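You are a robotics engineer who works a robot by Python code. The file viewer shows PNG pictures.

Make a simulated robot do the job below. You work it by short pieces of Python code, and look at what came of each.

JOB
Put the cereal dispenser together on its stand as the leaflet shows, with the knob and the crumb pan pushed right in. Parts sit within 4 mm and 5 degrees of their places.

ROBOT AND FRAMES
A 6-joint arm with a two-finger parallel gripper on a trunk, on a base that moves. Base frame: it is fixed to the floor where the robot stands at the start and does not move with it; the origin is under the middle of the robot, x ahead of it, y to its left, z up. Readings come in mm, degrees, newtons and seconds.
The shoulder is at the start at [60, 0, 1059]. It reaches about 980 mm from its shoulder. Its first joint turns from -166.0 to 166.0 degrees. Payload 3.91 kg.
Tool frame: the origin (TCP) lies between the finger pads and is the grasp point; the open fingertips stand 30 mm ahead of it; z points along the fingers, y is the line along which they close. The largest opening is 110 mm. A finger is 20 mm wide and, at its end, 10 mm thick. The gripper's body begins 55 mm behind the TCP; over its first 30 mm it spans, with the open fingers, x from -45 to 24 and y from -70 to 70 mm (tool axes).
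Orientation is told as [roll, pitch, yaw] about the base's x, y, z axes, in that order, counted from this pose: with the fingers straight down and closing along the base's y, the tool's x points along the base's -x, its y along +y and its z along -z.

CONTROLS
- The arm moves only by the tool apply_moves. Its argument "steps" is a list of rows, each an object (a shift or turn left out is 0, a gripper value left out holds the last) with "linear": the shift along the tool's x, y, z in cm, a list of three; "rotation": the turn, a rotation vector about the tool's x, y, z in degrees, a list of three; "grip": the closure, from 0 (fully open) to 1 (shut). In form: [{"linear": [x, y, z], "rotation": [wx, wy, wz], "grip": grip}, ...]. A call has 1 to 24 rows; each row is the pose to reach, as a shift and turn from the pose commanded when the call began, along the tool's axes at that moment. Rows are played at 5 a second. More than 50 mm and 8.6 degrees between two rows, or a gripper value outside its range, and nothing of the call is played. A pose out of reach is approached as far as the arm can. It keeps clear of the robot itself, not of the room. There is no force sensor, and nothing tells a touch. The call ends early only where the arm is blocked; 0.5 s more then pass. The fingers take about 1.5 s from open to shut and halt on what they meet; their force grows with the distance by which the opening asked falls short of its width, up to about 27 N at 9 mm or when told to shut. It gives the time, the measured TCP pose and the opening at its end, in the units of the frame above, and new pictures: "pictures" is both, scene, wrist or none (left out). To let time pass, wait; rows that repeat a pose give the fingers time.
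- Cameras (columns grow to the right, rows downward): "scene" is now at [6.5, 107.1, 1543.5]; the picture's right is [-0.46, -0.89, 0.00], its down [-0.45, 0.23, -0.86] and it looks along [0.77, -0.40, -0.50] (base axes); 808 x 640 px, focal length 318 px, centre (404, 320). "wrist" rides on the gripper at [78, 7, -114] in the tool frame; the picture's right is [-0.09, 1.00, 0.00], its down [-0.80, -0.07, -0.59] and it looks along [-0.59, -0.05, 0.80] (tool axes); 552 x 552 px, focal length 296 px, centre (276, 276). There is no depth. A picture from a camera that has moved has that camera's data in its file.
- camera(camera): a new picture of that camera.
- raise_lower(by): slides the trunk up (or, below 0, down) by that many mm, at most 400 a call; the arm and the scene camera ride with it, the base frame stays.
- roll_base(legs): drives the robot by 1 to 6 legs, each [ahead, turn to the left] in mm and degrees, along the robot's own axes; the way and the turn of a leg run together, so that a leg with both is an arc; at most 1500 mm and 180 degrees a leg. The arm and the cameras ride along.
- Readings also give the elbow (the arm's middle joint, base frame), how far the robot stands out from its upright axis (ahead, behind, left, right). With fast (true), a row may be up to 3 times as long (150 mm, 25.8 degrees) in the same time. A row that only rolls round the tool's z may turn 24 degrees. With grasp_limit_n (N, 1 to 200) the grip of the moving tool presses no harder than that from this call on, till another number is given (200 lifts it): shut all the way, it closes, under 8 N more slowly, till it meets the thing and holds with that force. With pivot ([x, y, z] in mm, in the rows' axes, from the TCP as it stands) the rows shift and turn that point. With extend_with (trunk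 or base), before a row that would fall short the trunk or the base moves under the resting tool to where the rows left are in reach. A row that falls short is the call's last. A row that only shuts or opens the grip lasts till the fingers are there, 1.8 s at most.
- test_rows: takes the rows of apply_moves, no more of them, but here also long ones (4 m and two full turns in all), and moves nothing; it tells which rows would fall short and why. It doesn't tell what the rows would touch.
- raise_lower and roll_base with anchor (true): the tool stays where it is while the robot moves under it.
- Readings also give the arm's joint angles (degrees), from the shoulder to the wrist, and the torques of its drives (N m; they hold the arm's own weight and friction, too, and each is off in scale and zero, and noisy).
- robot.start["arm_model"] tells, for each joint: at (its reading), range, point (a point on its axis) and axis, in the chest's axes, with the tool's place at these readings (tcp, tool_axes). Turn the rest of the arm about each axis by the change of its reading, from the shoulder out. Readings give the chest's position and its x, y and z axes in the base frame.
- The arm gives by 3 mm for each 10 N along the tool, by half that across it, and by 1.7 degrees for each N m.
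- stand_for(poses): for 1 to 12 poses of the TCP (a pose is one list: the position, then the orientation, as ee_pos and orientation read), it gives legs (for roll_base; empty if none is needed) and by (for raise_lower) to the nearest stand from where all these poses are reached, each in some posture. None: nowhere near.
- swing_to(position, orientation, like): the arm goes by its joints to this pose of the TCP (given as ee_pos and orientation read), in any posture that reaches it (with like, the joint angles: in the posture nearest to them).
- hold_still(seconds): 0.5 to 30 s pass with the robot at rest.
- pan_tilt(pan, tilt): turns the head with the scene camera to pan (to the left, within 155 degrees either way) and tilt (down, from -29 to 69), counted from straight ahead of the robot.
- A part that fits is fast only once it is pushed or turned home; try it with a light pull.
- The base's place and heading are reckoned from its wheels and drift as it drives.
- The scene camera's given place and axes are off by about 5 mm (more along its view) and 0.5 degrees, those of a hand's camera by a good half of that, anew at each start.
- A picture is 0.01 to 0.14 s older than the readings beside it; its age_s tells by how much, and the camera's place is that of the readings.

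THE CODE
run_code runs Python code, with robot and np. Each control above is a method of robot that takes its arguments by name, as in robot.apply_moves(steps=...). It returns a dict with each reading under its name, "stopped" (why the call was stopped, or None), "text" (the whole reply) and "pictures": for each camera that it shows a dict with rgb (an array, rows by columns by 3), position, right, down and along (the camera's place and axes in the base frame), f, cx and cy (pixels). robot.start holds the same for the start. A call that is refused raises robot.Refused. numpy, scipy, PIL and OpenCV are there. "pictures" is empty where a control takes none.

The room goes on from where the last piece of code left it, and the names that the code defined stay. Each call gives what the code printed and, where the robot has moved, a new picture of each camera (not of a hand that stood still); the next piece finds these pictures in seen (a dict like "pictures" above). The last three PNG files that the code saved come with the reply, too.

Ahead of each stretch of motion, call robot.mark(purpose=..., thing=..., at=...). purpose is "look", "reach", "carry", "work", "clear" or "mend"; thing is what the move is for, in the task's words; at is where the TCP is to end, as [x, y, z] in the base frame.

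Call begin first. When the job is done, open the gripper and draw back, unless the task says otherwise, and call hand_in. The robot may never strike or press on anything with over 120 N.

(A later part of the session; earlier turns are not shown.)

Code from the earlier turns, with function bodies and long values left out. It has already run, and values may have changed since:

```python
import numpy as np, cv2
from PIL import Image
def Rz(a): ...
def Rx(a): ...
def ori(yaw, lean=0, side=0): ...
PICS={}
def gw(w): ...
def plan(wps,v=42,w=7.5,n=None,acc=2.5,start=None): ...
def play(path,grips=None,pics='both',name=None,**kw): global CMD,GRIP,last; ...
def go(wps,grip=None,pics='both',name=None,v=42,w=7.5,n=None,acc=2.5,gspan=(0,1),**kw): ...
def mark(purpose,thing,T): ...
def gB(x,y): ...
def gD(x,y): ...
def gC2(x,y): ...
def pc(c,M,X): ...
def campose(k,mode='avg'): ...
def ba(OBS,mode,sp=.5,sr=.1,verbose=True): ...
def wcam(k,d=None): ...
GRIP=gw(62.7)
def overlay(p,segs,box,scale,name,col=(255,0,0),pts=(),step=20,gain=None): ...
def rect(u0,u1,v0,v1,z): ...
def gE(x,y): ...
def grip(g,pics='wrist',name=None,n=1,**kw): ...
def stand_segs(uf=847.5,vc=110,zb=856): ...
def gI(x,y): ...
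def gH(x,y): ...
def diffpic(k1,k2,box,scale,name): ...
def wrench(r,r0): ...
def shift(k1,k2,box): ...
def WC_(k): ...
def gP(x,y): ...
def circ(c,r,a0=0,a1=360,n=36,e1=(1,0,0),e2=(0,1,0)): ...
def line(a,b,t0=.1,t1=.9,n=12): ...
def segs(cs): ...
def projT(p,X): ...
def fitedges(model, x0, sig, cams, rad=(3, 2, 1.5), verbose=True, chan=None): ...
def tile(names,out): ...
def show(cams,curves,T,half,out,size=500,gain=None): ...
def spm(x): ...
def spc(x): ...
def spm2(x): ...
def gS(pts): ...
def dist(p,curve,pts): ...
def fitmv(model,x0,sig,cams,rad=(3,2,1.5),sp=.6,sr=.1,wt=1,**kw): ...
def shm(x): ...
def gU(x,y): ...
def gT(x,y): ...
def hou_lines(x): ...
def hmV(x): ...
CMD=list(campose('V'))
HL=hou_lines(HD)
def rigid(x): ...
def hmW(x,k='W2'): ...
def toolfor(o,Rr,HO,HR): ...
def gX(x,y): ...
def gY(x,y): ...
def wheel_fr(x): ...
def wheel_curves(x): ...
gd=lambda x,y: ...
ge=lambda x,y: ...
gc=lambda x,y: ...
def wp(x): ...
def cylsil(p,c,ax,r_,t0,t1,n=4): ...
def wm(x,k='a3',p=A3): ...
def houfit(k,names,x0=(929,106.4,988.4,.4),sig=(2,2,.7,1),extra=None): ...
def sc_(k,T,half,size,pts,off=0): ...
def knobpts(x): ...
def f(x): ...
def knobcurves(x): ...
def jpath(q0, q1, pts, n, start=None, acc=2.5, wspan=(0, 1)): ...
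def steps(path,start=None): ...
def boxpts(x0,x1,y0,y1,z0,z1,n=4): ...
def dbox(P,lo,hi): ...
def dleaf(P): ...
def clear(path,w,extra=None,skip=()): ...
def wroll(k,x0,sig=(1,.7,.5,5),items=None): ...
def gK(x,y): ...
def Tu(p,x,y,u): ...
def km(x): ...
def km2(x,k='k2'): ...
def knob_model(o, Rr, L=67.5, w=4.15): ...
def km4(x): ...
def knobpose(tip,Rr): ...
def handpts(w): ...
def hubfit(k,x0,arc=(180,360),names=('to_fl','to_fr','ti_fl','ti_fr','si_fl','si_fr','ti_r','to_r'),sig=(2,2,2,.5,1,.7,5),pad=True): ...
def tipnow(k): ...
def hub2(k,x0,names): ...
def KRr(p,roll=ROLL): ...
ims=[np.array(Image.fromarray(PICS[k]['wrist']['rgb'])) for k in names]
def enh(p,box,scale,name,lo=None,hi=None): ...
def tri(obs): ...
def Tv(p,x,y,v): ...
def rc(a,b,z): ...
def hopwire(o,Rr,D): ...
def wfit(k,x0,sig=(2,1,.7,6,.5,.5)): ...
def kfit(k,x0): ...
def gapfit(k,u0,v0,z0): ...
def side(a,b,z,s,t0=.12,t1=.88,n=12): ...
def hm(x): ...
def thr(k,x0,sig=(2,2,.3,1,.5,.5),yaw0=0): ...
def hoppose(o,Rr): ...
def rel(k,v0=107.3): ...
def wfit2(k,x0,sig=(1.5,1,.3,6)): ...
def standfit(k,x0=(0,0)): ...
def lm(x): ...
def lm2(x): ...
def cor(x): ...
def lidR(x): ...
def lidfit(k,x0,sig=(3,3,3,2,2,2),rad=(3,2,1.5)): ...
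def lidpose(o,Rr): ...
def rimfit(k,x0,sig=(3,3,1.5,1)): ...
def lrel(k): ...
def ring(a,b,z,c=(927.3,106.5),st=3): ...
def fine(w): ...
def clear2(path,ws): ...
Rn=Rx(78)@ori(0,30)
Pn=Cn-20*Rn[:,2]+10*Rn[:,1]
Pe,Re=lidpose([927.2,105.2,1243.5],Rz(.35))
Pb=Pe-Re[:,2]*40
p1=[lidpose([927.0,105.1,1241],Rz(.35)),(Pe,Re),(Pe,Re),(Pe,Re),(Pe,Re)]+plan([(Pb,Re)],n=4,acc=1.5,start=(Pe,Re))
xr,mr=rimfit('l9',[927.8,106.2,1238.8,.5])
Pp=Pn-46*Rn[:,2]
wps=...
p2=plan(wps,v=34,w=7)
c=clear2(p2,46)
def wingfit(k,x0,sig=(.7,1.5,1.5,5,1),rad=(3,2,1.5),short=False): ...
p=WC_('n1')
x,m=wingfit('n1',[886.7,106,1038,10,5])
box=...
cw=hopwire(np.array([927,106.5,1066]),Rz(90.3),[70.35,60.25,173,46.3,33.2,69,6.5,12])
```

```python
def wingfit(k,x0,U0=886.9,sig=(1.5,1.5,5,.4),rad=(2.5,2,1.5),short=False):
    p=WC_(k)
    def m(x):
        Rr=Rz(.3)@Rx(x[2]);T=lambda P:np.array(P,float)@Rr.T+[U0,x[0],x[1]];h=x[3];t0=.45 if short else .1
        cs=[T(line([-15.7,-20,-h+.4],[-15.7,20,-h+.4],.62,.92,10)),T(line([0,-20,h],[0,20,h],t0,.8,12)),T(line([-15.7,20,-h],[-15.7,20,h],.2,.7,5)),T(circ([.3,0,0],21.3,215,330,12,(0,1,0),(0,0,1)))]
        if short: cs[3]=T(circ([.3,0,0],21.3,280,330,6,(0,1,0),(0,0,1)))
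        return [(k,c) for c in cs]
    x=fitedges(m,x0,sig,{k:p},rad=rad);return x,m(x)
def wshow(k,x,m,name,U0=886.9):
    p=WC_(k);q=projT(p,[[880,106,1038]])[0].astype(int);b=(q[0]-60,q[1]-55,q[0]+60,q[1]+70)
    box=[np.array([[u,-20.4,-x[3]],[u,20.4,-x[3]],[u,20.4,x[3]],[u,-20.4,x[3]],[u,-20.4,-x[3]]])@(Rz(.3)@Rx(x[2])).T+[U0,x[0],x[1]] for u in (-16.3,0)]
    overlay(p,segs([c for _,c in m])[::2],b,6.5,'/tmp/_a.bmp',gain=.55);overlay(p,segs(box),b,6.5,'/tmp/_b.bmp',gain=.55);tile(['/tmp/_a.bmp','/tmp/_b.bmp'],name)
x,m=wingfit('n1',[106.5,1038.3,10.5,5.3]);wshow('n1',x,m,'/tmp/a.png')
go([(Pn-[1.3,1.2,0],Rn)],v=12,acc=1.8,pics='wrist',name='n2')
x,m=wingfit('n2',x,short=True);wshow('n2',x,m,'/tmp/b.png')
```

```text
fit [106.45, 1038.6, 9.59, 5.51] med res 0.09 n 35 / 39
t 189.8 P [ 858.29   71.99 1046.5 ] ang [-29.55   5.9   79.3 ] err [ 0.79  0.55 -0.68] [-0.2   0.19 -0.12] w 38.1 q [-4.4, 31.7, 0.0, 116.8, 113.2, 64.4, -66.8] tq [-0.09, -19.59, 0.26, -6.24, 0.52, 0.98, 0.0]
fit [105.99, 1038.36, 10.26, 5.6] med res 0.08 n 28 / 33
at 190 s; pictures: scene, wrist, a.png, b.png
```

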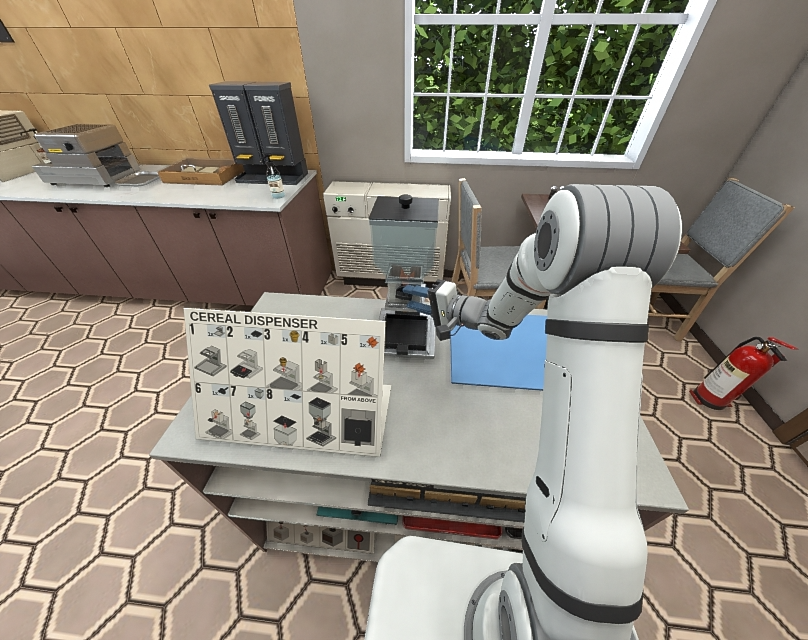

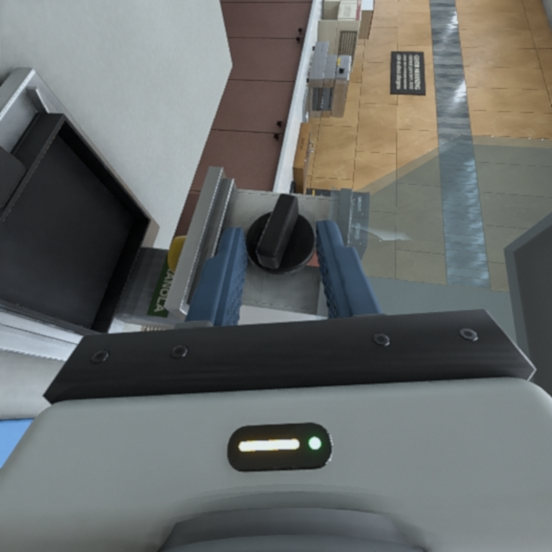

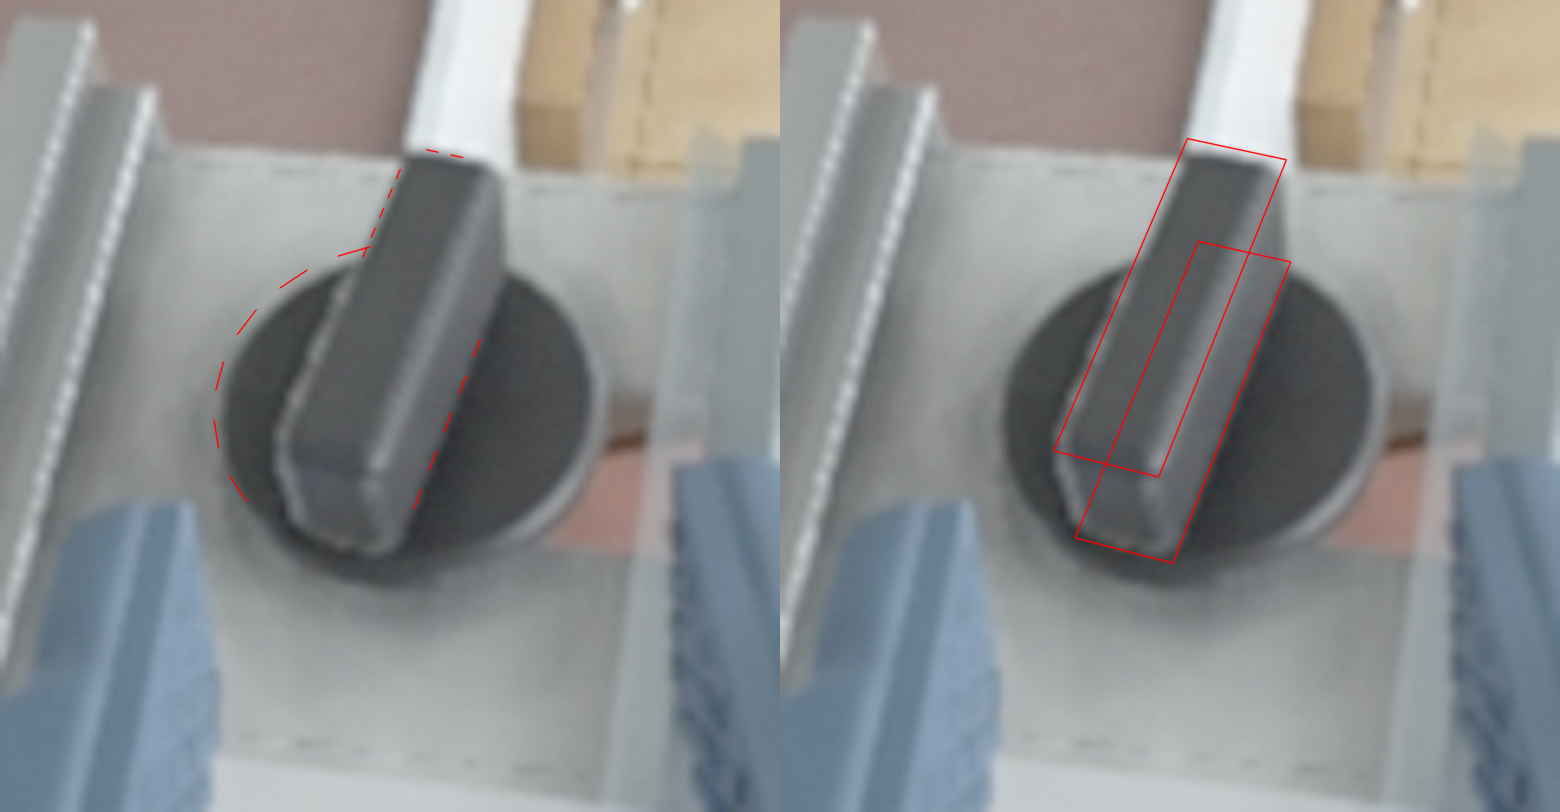

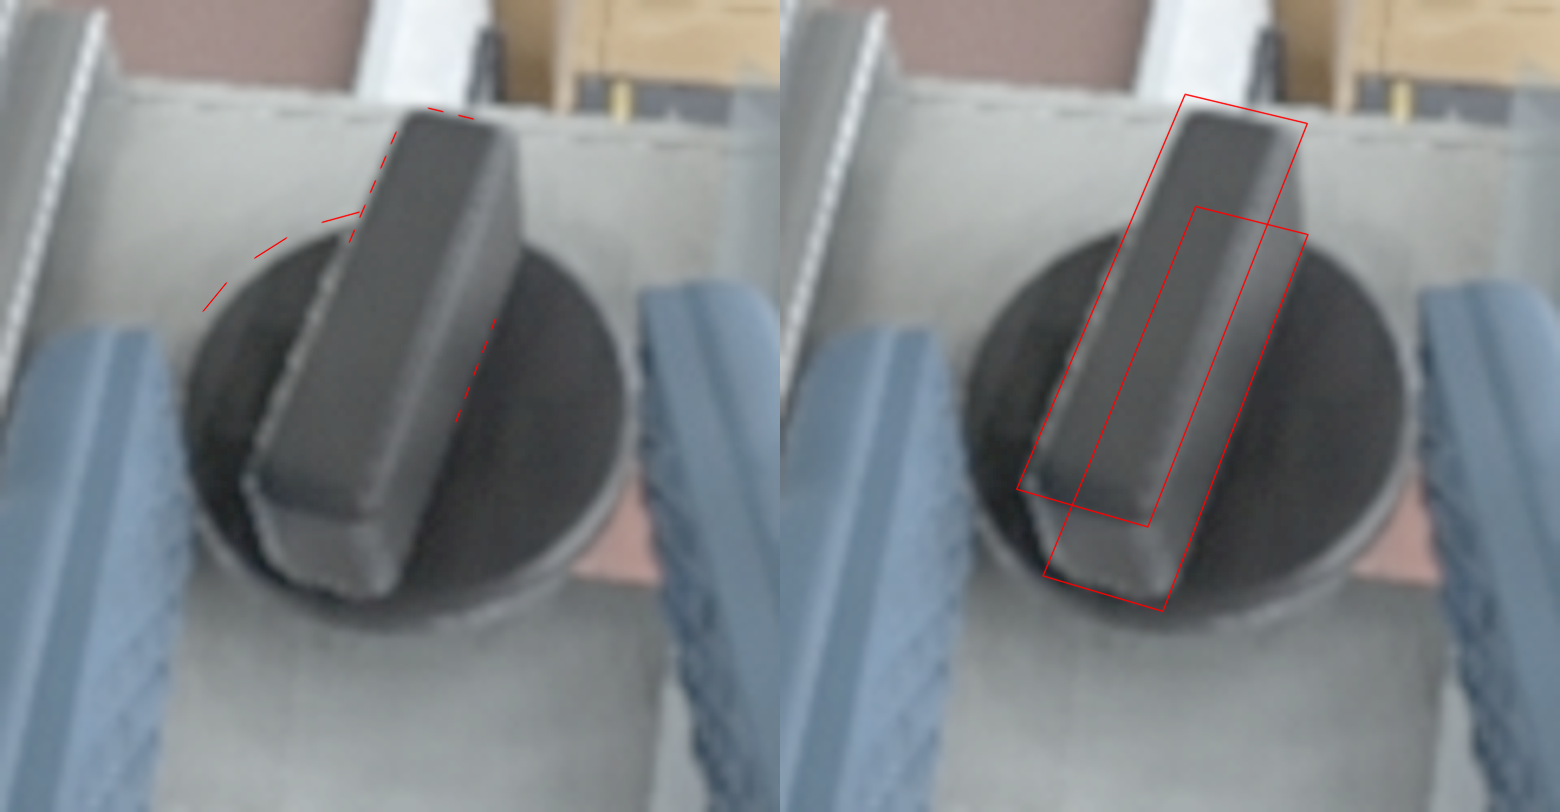

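```python
P,R=campose('n2');xw=x.copy()
def wneed(roll,dv):
    pts=np.array([[u,-20.3,-5.4] for u in (-16.3,-12,-8)])@(Rz(.3)@Rx(roll)).T+[886.9,xw[0]+dv,xw[1]]
    return ((pts-P)@R).round(1)
for r_,dv in ((10,0),(0,1.6),(-2.5,1.6)): print(r_,wneed(r_,dv).tolist())
w1=-2*wneed(-1.0,1.6)[:,1].min();print(w1)
ws=[31,27.5,24.3,w1] if w1<21.3 else [31,27.5,w1]
mark('mend','knob',Pn)
play([(CMD[0],CMD[1])]*len(ws),[gw(w) for w in ws],'wrist','n3')
x,m=wingfit('n3',[xw[0]+1.5,xw[1],0,5.55],short=True,rad=(3,2,1.5));wshow('n3',x,m,'/tmp/b.png')
```

```text
10 [[-1.0, -13.5, 21.1], [-4.7, -13.5, 23.3], [-8.1, -13.5, 25.3]]
0 [[-1.2, -10.1, 20.8], [-4.9, -10.0, 22.9], [-8.3, -10.0, 25.0]]
-2.5 [[-1.4, -9.2, 20.4], [-5.1, -9.2, 22.6], [-8.5, -9.2, 24.6]]
19.4
t 190.9 P [ 858.6    72.31 1046.2 ] ang [-29.45   5.8   79.3 ] err [ 1.1   0.87 -0.98] [-0.15  0.28 -0.02] w 19.2 q [-4.4, 31.7, 0.0, 116.7, 113.2, 64.4, -66.7] tq [0.0, -20.5, 0.18, -6.23, 0.44, 0.94, 0.1]
fit [106.78, 1039.31, -1.46, 5.74] med res 0.14 n 31 / 33
at 191 s; pictures: scene, wrist, b.png
```

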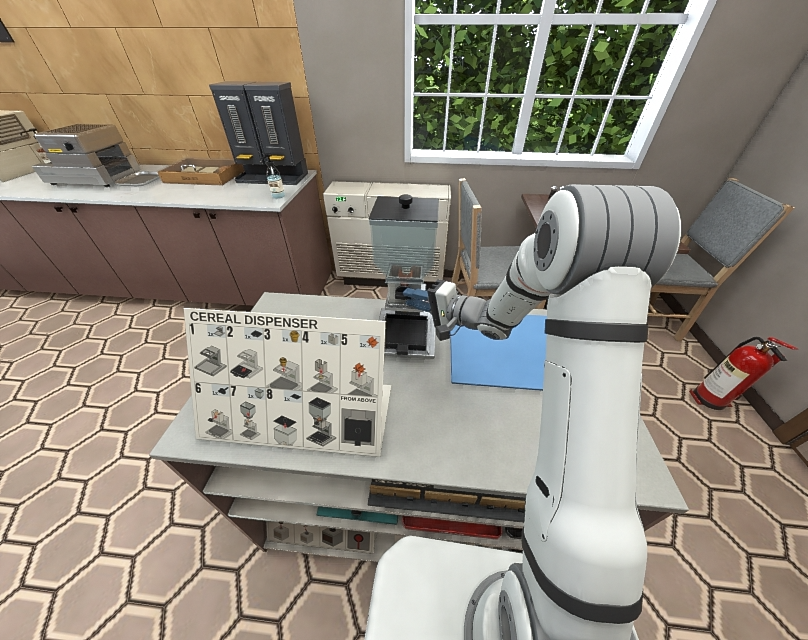

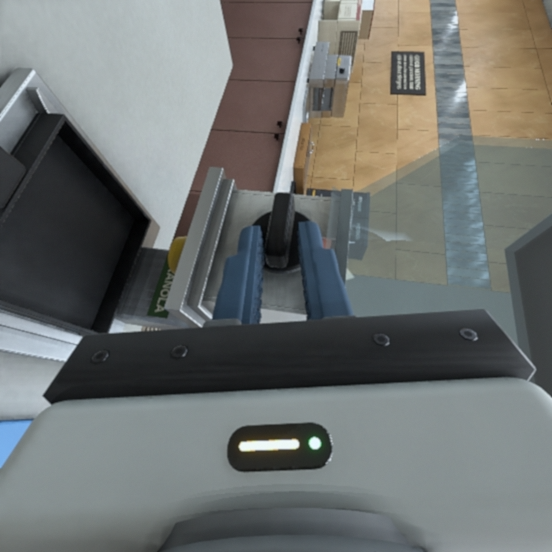

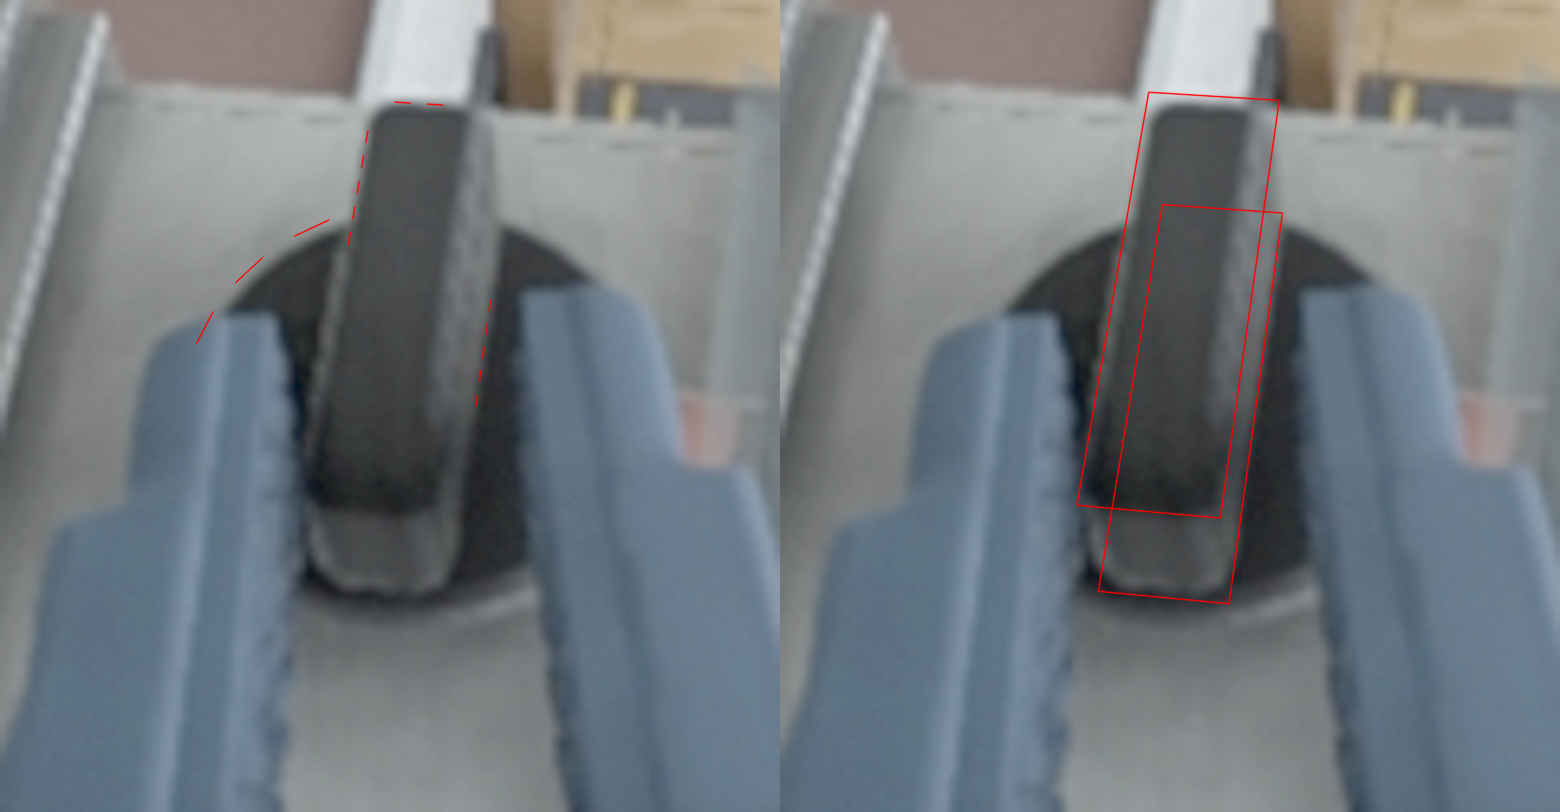

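```python
mark('clear','knob',Pp)
ws=[22.6,26,31,38]
play([(CMD[0],CMD[1])]*len(ws),[gw(w) for w in ws],'wrist','n4')
for r0_ in (0,5,10): x,m=wingfit('n4',[xw[0]+1.5-r0_*.15,xw[1],r0_,5.55],short=True,rad=(3,2,1.5))
x,m=wingfit('n4',[xw[0]+1.5,xw[1],0,5.55],short=True,rad=(3,2,1.5));wshow('n4',x,m,'/tmp/b.png')
diffpic('n2','n4',(200,150,380,320),6,'/tmp/a.png')
```

```text
t 192.5 P [ 858.16   72.37 1046.7 ] ang [-29.45   5.8   79.3 ] err [ 0.66  0.93 -0.48] [-0.15  0.28 -0.02] w 38.0 q [-4.4, 31.6, 0.0, 116.8, 113.2, 64.3, -66.7] tq [0.29, -19.16, 0.63, -6.0, 0.4, 1.03, -0.02]
fit [105.47, 1037.95, 9.83, 6.27] med res 0.07 n 18 / 33
fit [105.37, 1038.71, 9.72, 5.53] med res 0.07 n 28 / 33
fit [105.39, 1038.66, 10.02, 5.55] med res 0.06 n 28 / 33
fit [105.47, 1037.95, 9.83, 6.27] med res 0.07 n 18 / 33
at 193 s; pictures: scene, wrist, b.png, a.png
```

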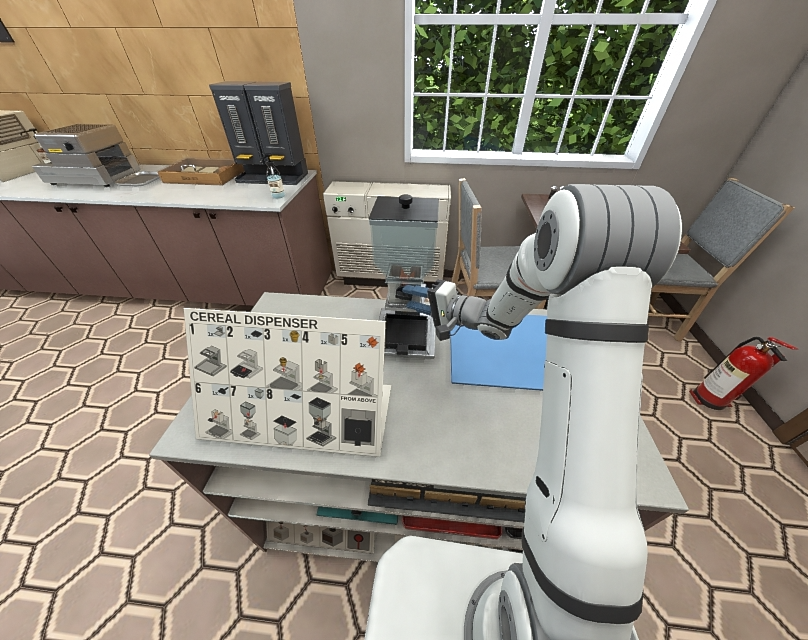

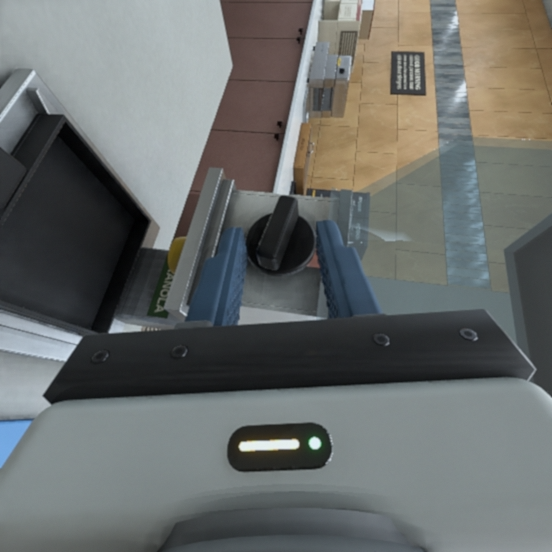

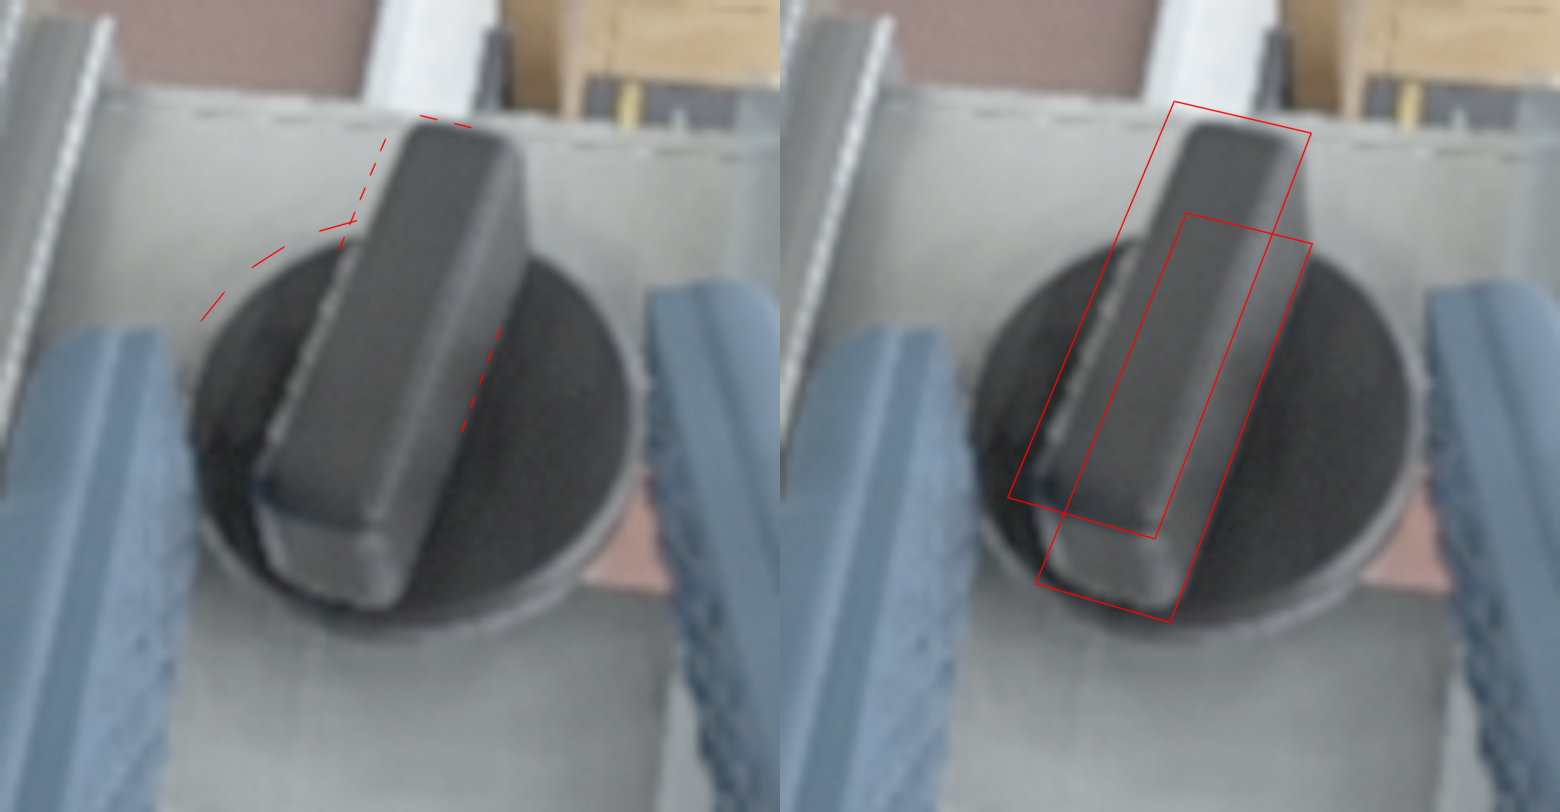

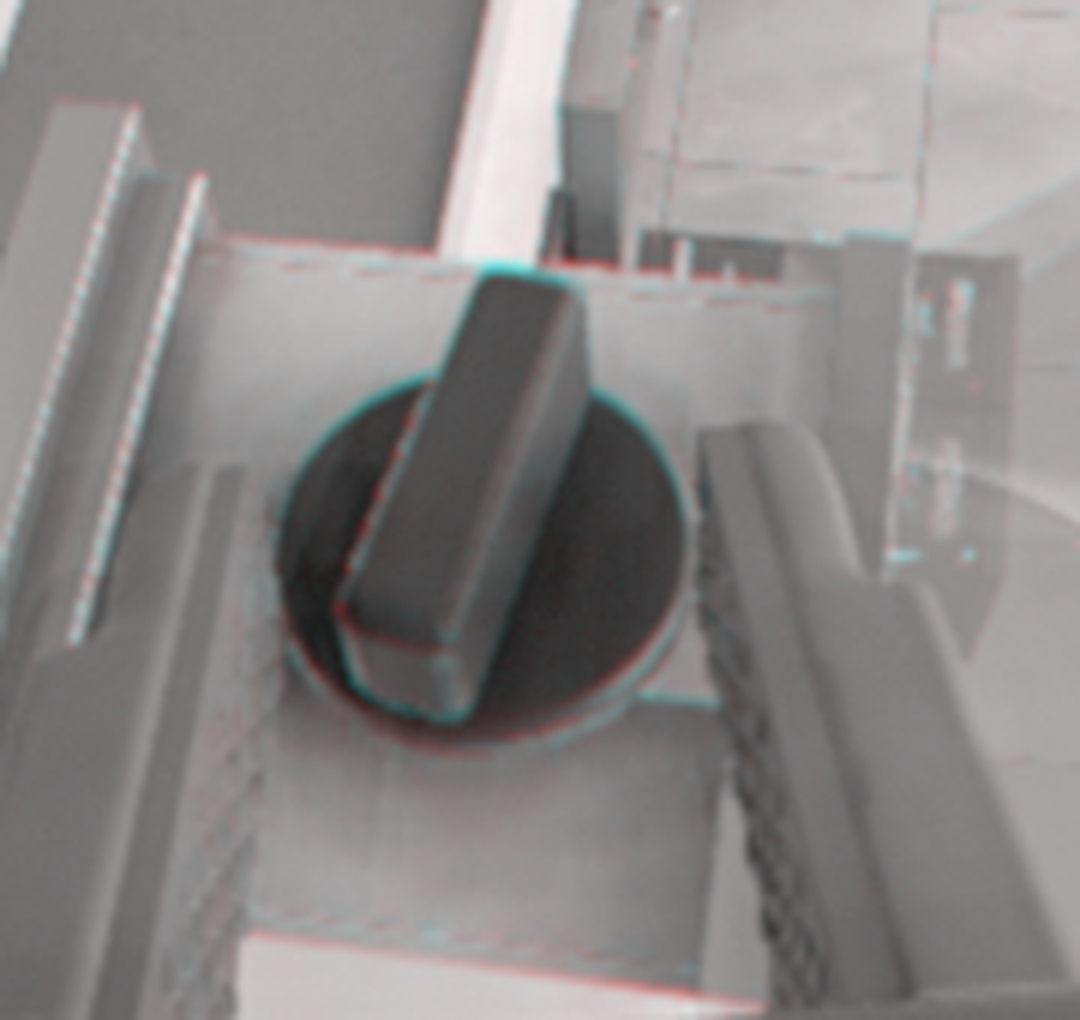

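```python
mark('mend','knob',Pn)
ws=[29,25.6,22.4,19.2,16.0]
play([(CMD[0],CMD[1])]*len(ws),[gw(w) for w in ws],'both','n5')
for r0_ in (-2,-8,-5): x,m=wingfit('n5',[xw[0]+1,xw[1]+1.2,r0_,5.6],short=True,rad=(3,2,1.5))
wshow('n5',x,m,'/tmp/b.png')
ims=[np.array(Image.fromarray(PICS[k]['scene']['rgb']).crop((380,255,430,310)).resize((500,550),Image.LANCZOS)) for k in ('n1','n2','n5')]
Image.fromarray(np.hstack(ims)).save('/tmp/a.png')
```

```text
t 193.9 P [ 858.57   73.35 1045.5 ] ang [-29.55   6.    79.6 ] err [ 1.07  1.91 -1.68] [ 0.01 -0.04 -0.09] w 16.2 q [-4.4, 31.8, 0.0, 116.7, 113.3, 64.5, -67.1] tq [-0.13, -19.44, 0.67, -6.35, 0.4, 0.88, 0.02]
fit [106.82, 1039.77, -5.6, 5.77] med res 0.15 n 30 / 33
fit [106.83, 1039.78, -5.65, 5.76] med res 0.17 n 30 / 33
fit [106.83, 1039.75, -5.5, 5.77] med res 0.18 n 30 / 33
Traceback (most recent call last):
  File "code145", line 6, in <module>
    ims=[np.array(Image.fromarray(PICS[k]['scene']['rgb']).crop((380,255,430,310)).resize((500,550),Image.LANCZOS)) for k in ('n1','n2','n5')]
                                  ~~~~~~~^^^^^^^^^
KeyError: 'scene'
at 194 s; pictures: scene, wrist, b.png
```

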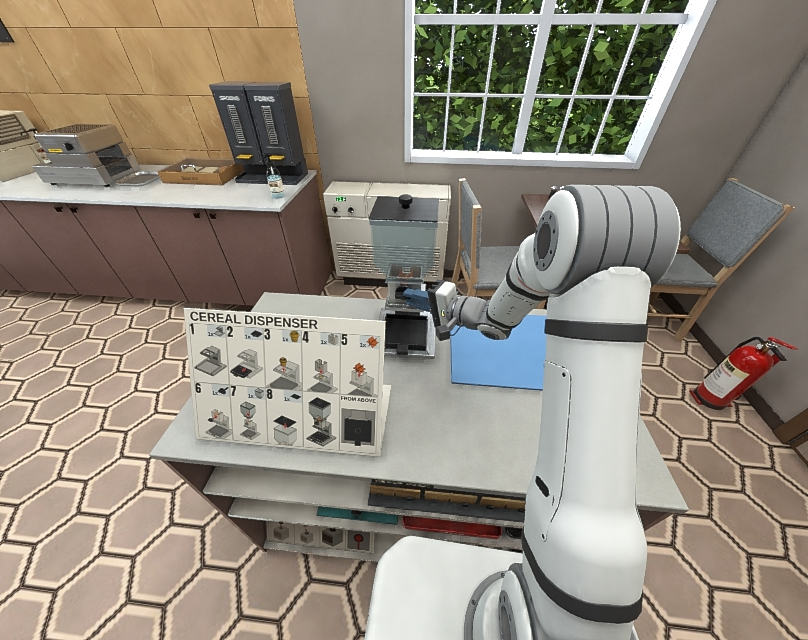

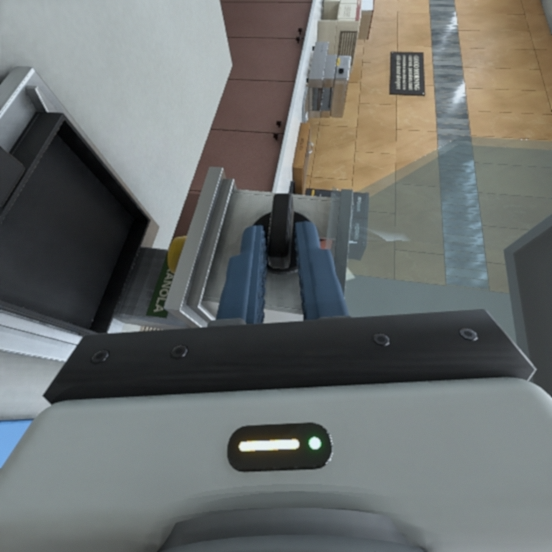

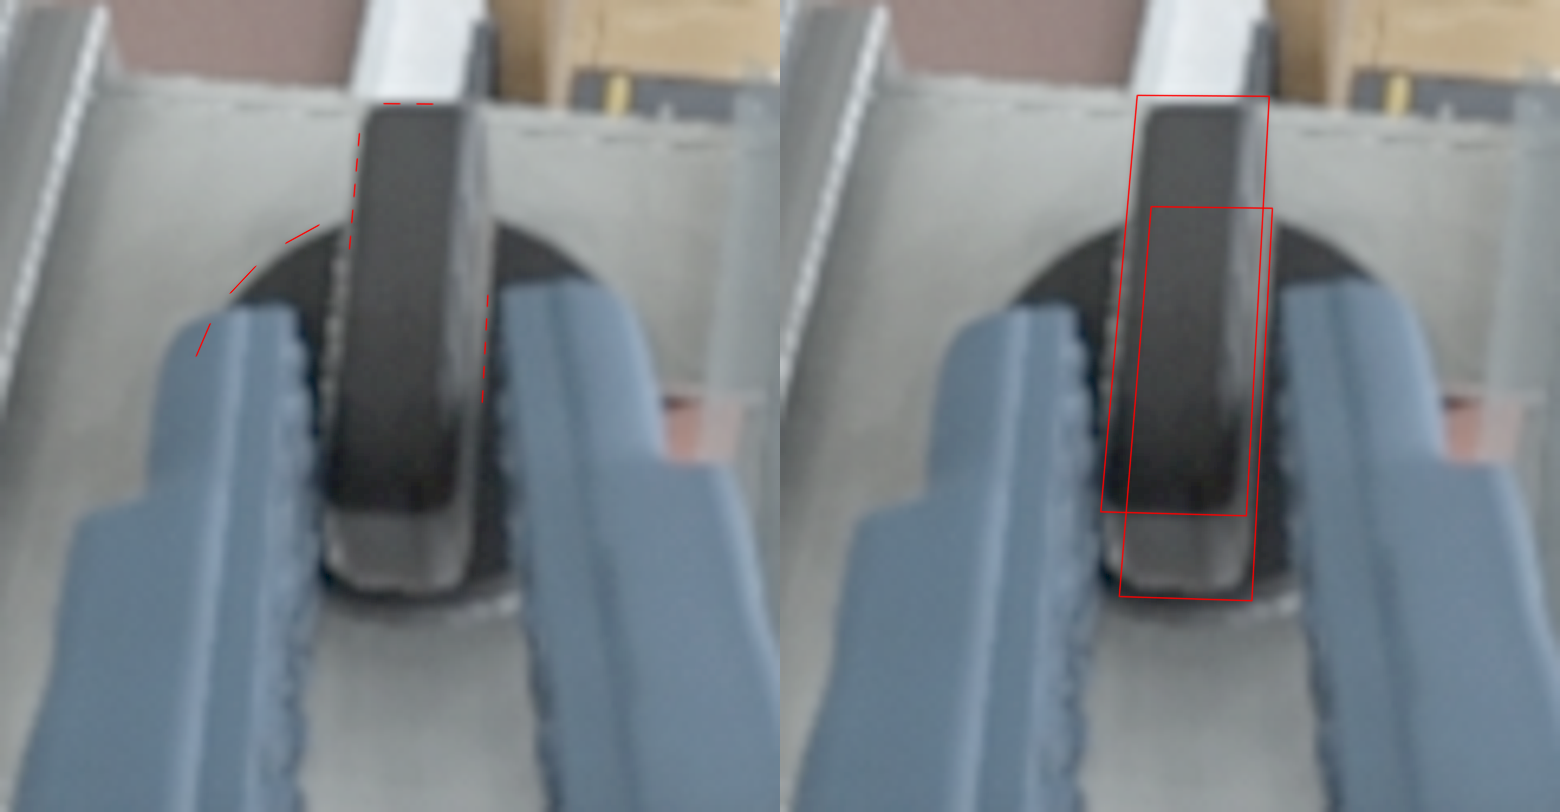

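```python
def pad(roll,v0,z0=1038,U=927.6):
    Rr=Rz(.3)@Rx(roll);cs=[]
    for i in (1,2):
        a=np.radians(60*i);e=np.array([0,np.cos(a),np.sin(a)]);n=np.array([0,-np.sin(a),np.cos(a)]);ax=np.array([23.4,0,0])
        t=1.5 if i==1 else -1.5
        cs.append(np.array([e*10+n*t-ax,e*33.3+n*t-ax,e*33.3+n*t+ax])@Rr.T+[U,v0,z0])
    return cs
ns=[]
for k,r_,v0 in (('n2',10,105.9),('n3',3,106.9),('n5',0,107.3)):
    p=WC_(k);overlay(p,segs(pad(r_,v0)),(300,215,360,285),9,'/tmp/_%s.bmp'%k,gain=.7);ns.append('/tmp/_%s.bmp'%k)
tile(ns,'/tmp/a.png')
ims=[np.array(Image.fromarray(PICS[k]['scene']['rgb']).crop((385,258,425,298)).resize((520,520),Image.LANCZOS)) for k in ('h1','n1','n5')]
Image.fromarray(np.hstack(ims)).save('/tmp/b.png')
```

```text
at 194 s; pictures: a.png, b.png
```

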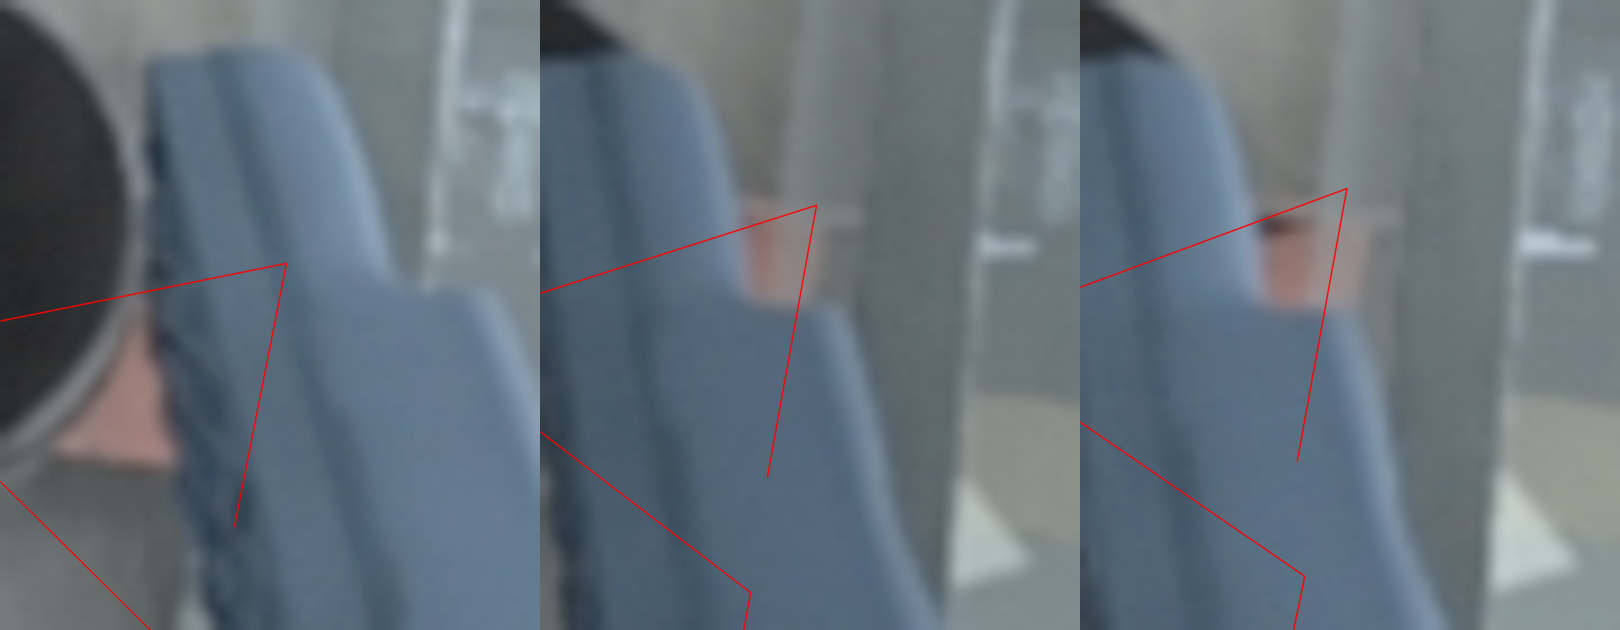

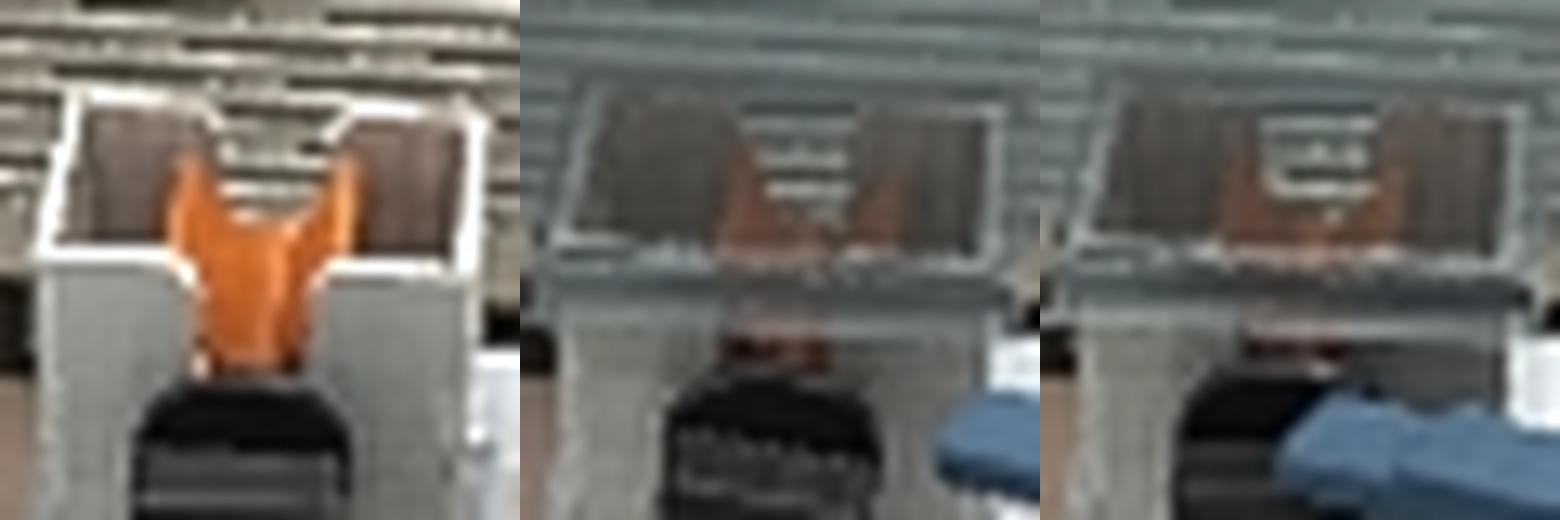

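```python
def padface(roll,v0,z0=1038.3,U=927.8):
    Rr=Rz(.3)@Rx(roll);a=np.radians(60);e=np.array([0,np.cos(a),np.sin(a)]);n=np.array([0,-np.sin(a),np.cos(a)]);ax=np.array([23.4,0,0])
    return [np.array([e*10-n*1.5-ax,e*33.3-n*1.5-ax,e*33.3+n*1.5-ax,e*10+n*1.5-ax])@Rr.T+[U,v0,z0],np.array([e*33.3+n*1.5-ax,e*33.3+n*1.5+ax])@Rr.T+[U,v0,z0]]
slot=[np.array([[u,s*10.65,50],[u,s*10.65,80]])@Rz(.3).T+[927.5,106.8,988.6] for u in (-28.7,-25.7) for s in (1,-1)]
rows=[]
for k,r_,v0,b in (('n1',10,106.3,(295,200,335,245)),('n3',0,107.3,(312,225,352,270)),('n5',3,107,(312,225,352,270))):
    p=dict(WC_(k));p['rgb']=np.clip((p['rgb'].astype(float)-30)*2,0,255).astype(np.uint8)
    overlay(p,[],b,13,'/tmp/_a.bmp');overlay(p,segs(padface(r_,v0)+slot),b,13,'/tmp/_b.bmp')
    rows.append(np.vstack([np.array(Image.open('/tmp/_a.bmp')),np.array(Image.open('/tmp/_b.bmp'))]))
Image.fromarray(np.hstack(rows)).save('/tmp/a.png')
```

```text
at 194 s; pictures: a.png
```

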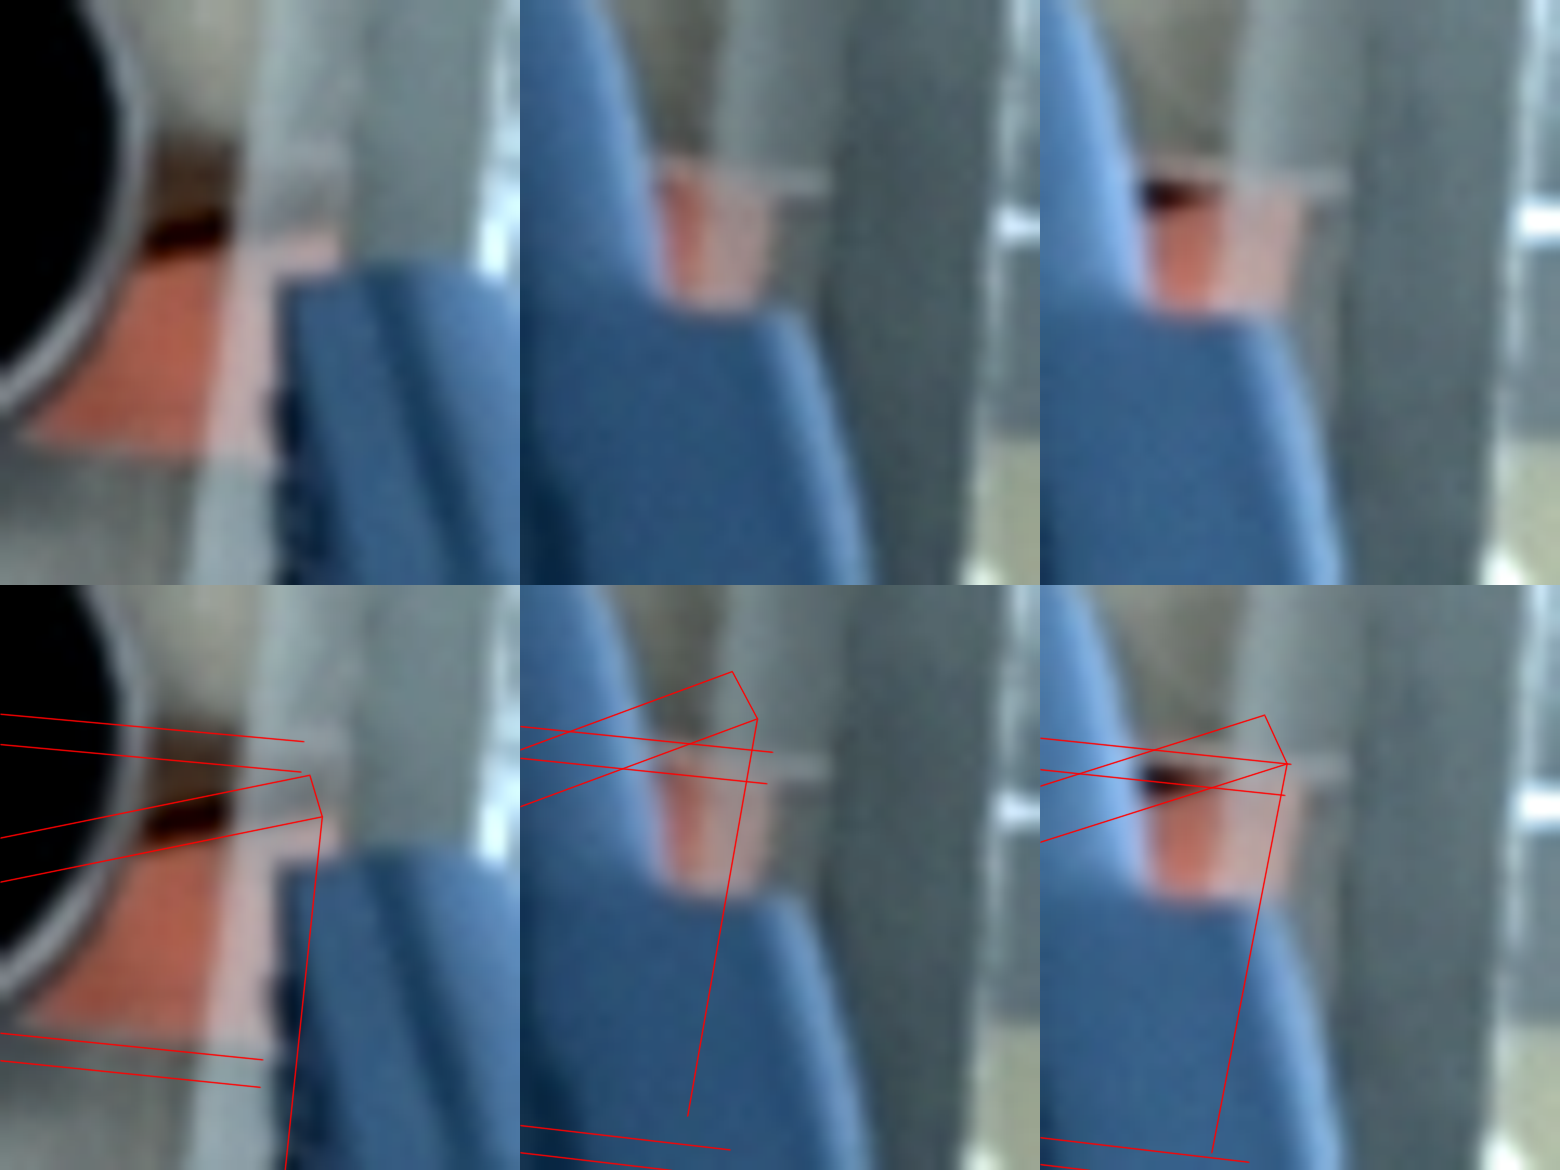

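```python
grip(1.0,'wrist','n6')
for r0_ in (-11.5,): x6,m=wingfit('n6',[106.8,1039,r0_,5.6],short=True,rad=(3,2,1.5))
wshow('n6',x6,m,'/tmp/b.png')
def slotview(items,name):
    rows=[]
    for k,r_,v0,z0 in items:
        p=dict(WC_(k));p['rgb']=np.clip((p['rgb'].astype(float)-30)*2,0,255).astype(np.uint8);q=projT(p,[[900,114,1063]])[0].astype(int);b=(q[0]-22,q[1]-18,q[0]+18,q[1]+27)
        overlay(p,[],b,13,'/tmp/_a.bmp');overlay(p,segs(padface(r_,v0,z0)+slot),b,13,'/tmp/_b.bmp')
        rows.append(np.vstack([np.array(Image.open('/tmp/_a.bmp')),np.array(Image.open('/tmp/_b.bmp'))]))
    Image.fromarray(np.hstack(rows)).save(name)
slotview([('n6',-3,107,1038.3)],'/tmp/a.png')
def houside(k,x0=(106.8,988.6)):
    p=WC_(k)
    def m(x):
        T=lambda P:np.array(P,float)@Rz(.3).T+[927.5,x[0],x[1]]
        return [(k,T(line([-28.7,41.7,14],[-28.7,41.7,40]))),(k,T(line([-28.7,41.7,62],[-28.7,41.7,76],n=6)))]
    return fitedges(m,x0,(2,.01),{k:p},rad=(3,2,1.5),verbose=False)[0]
for k in ('n1','n2','n3','n4','n5','n6'): print(k,round(houside(k),2))
```

```text
t 194.5 P [ 858.86   73.45 1045.9 ] ang [-29.55   6.    79.5 ] err [ 1.36  2.01 -1.28] [-0.08  0.01 -0.1 ] w 10.8 q [-4.4, 31.7, 0.0, 116.7, 113.2, 64.4, -66.9] tq [-0.1, -20.61, 0.71, -6.32, 0.44, 1.03, 0.1]
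fit [106.57, 1039.41, -14.01, 5.84] med res 0.23 n 31 / 33
n1 107.77
n2 107.29
n3 106.93
n4 106.91
n5 107.5
n6 107.09
at 195 s; pictures: scene, wrist, b.png, a.png
```

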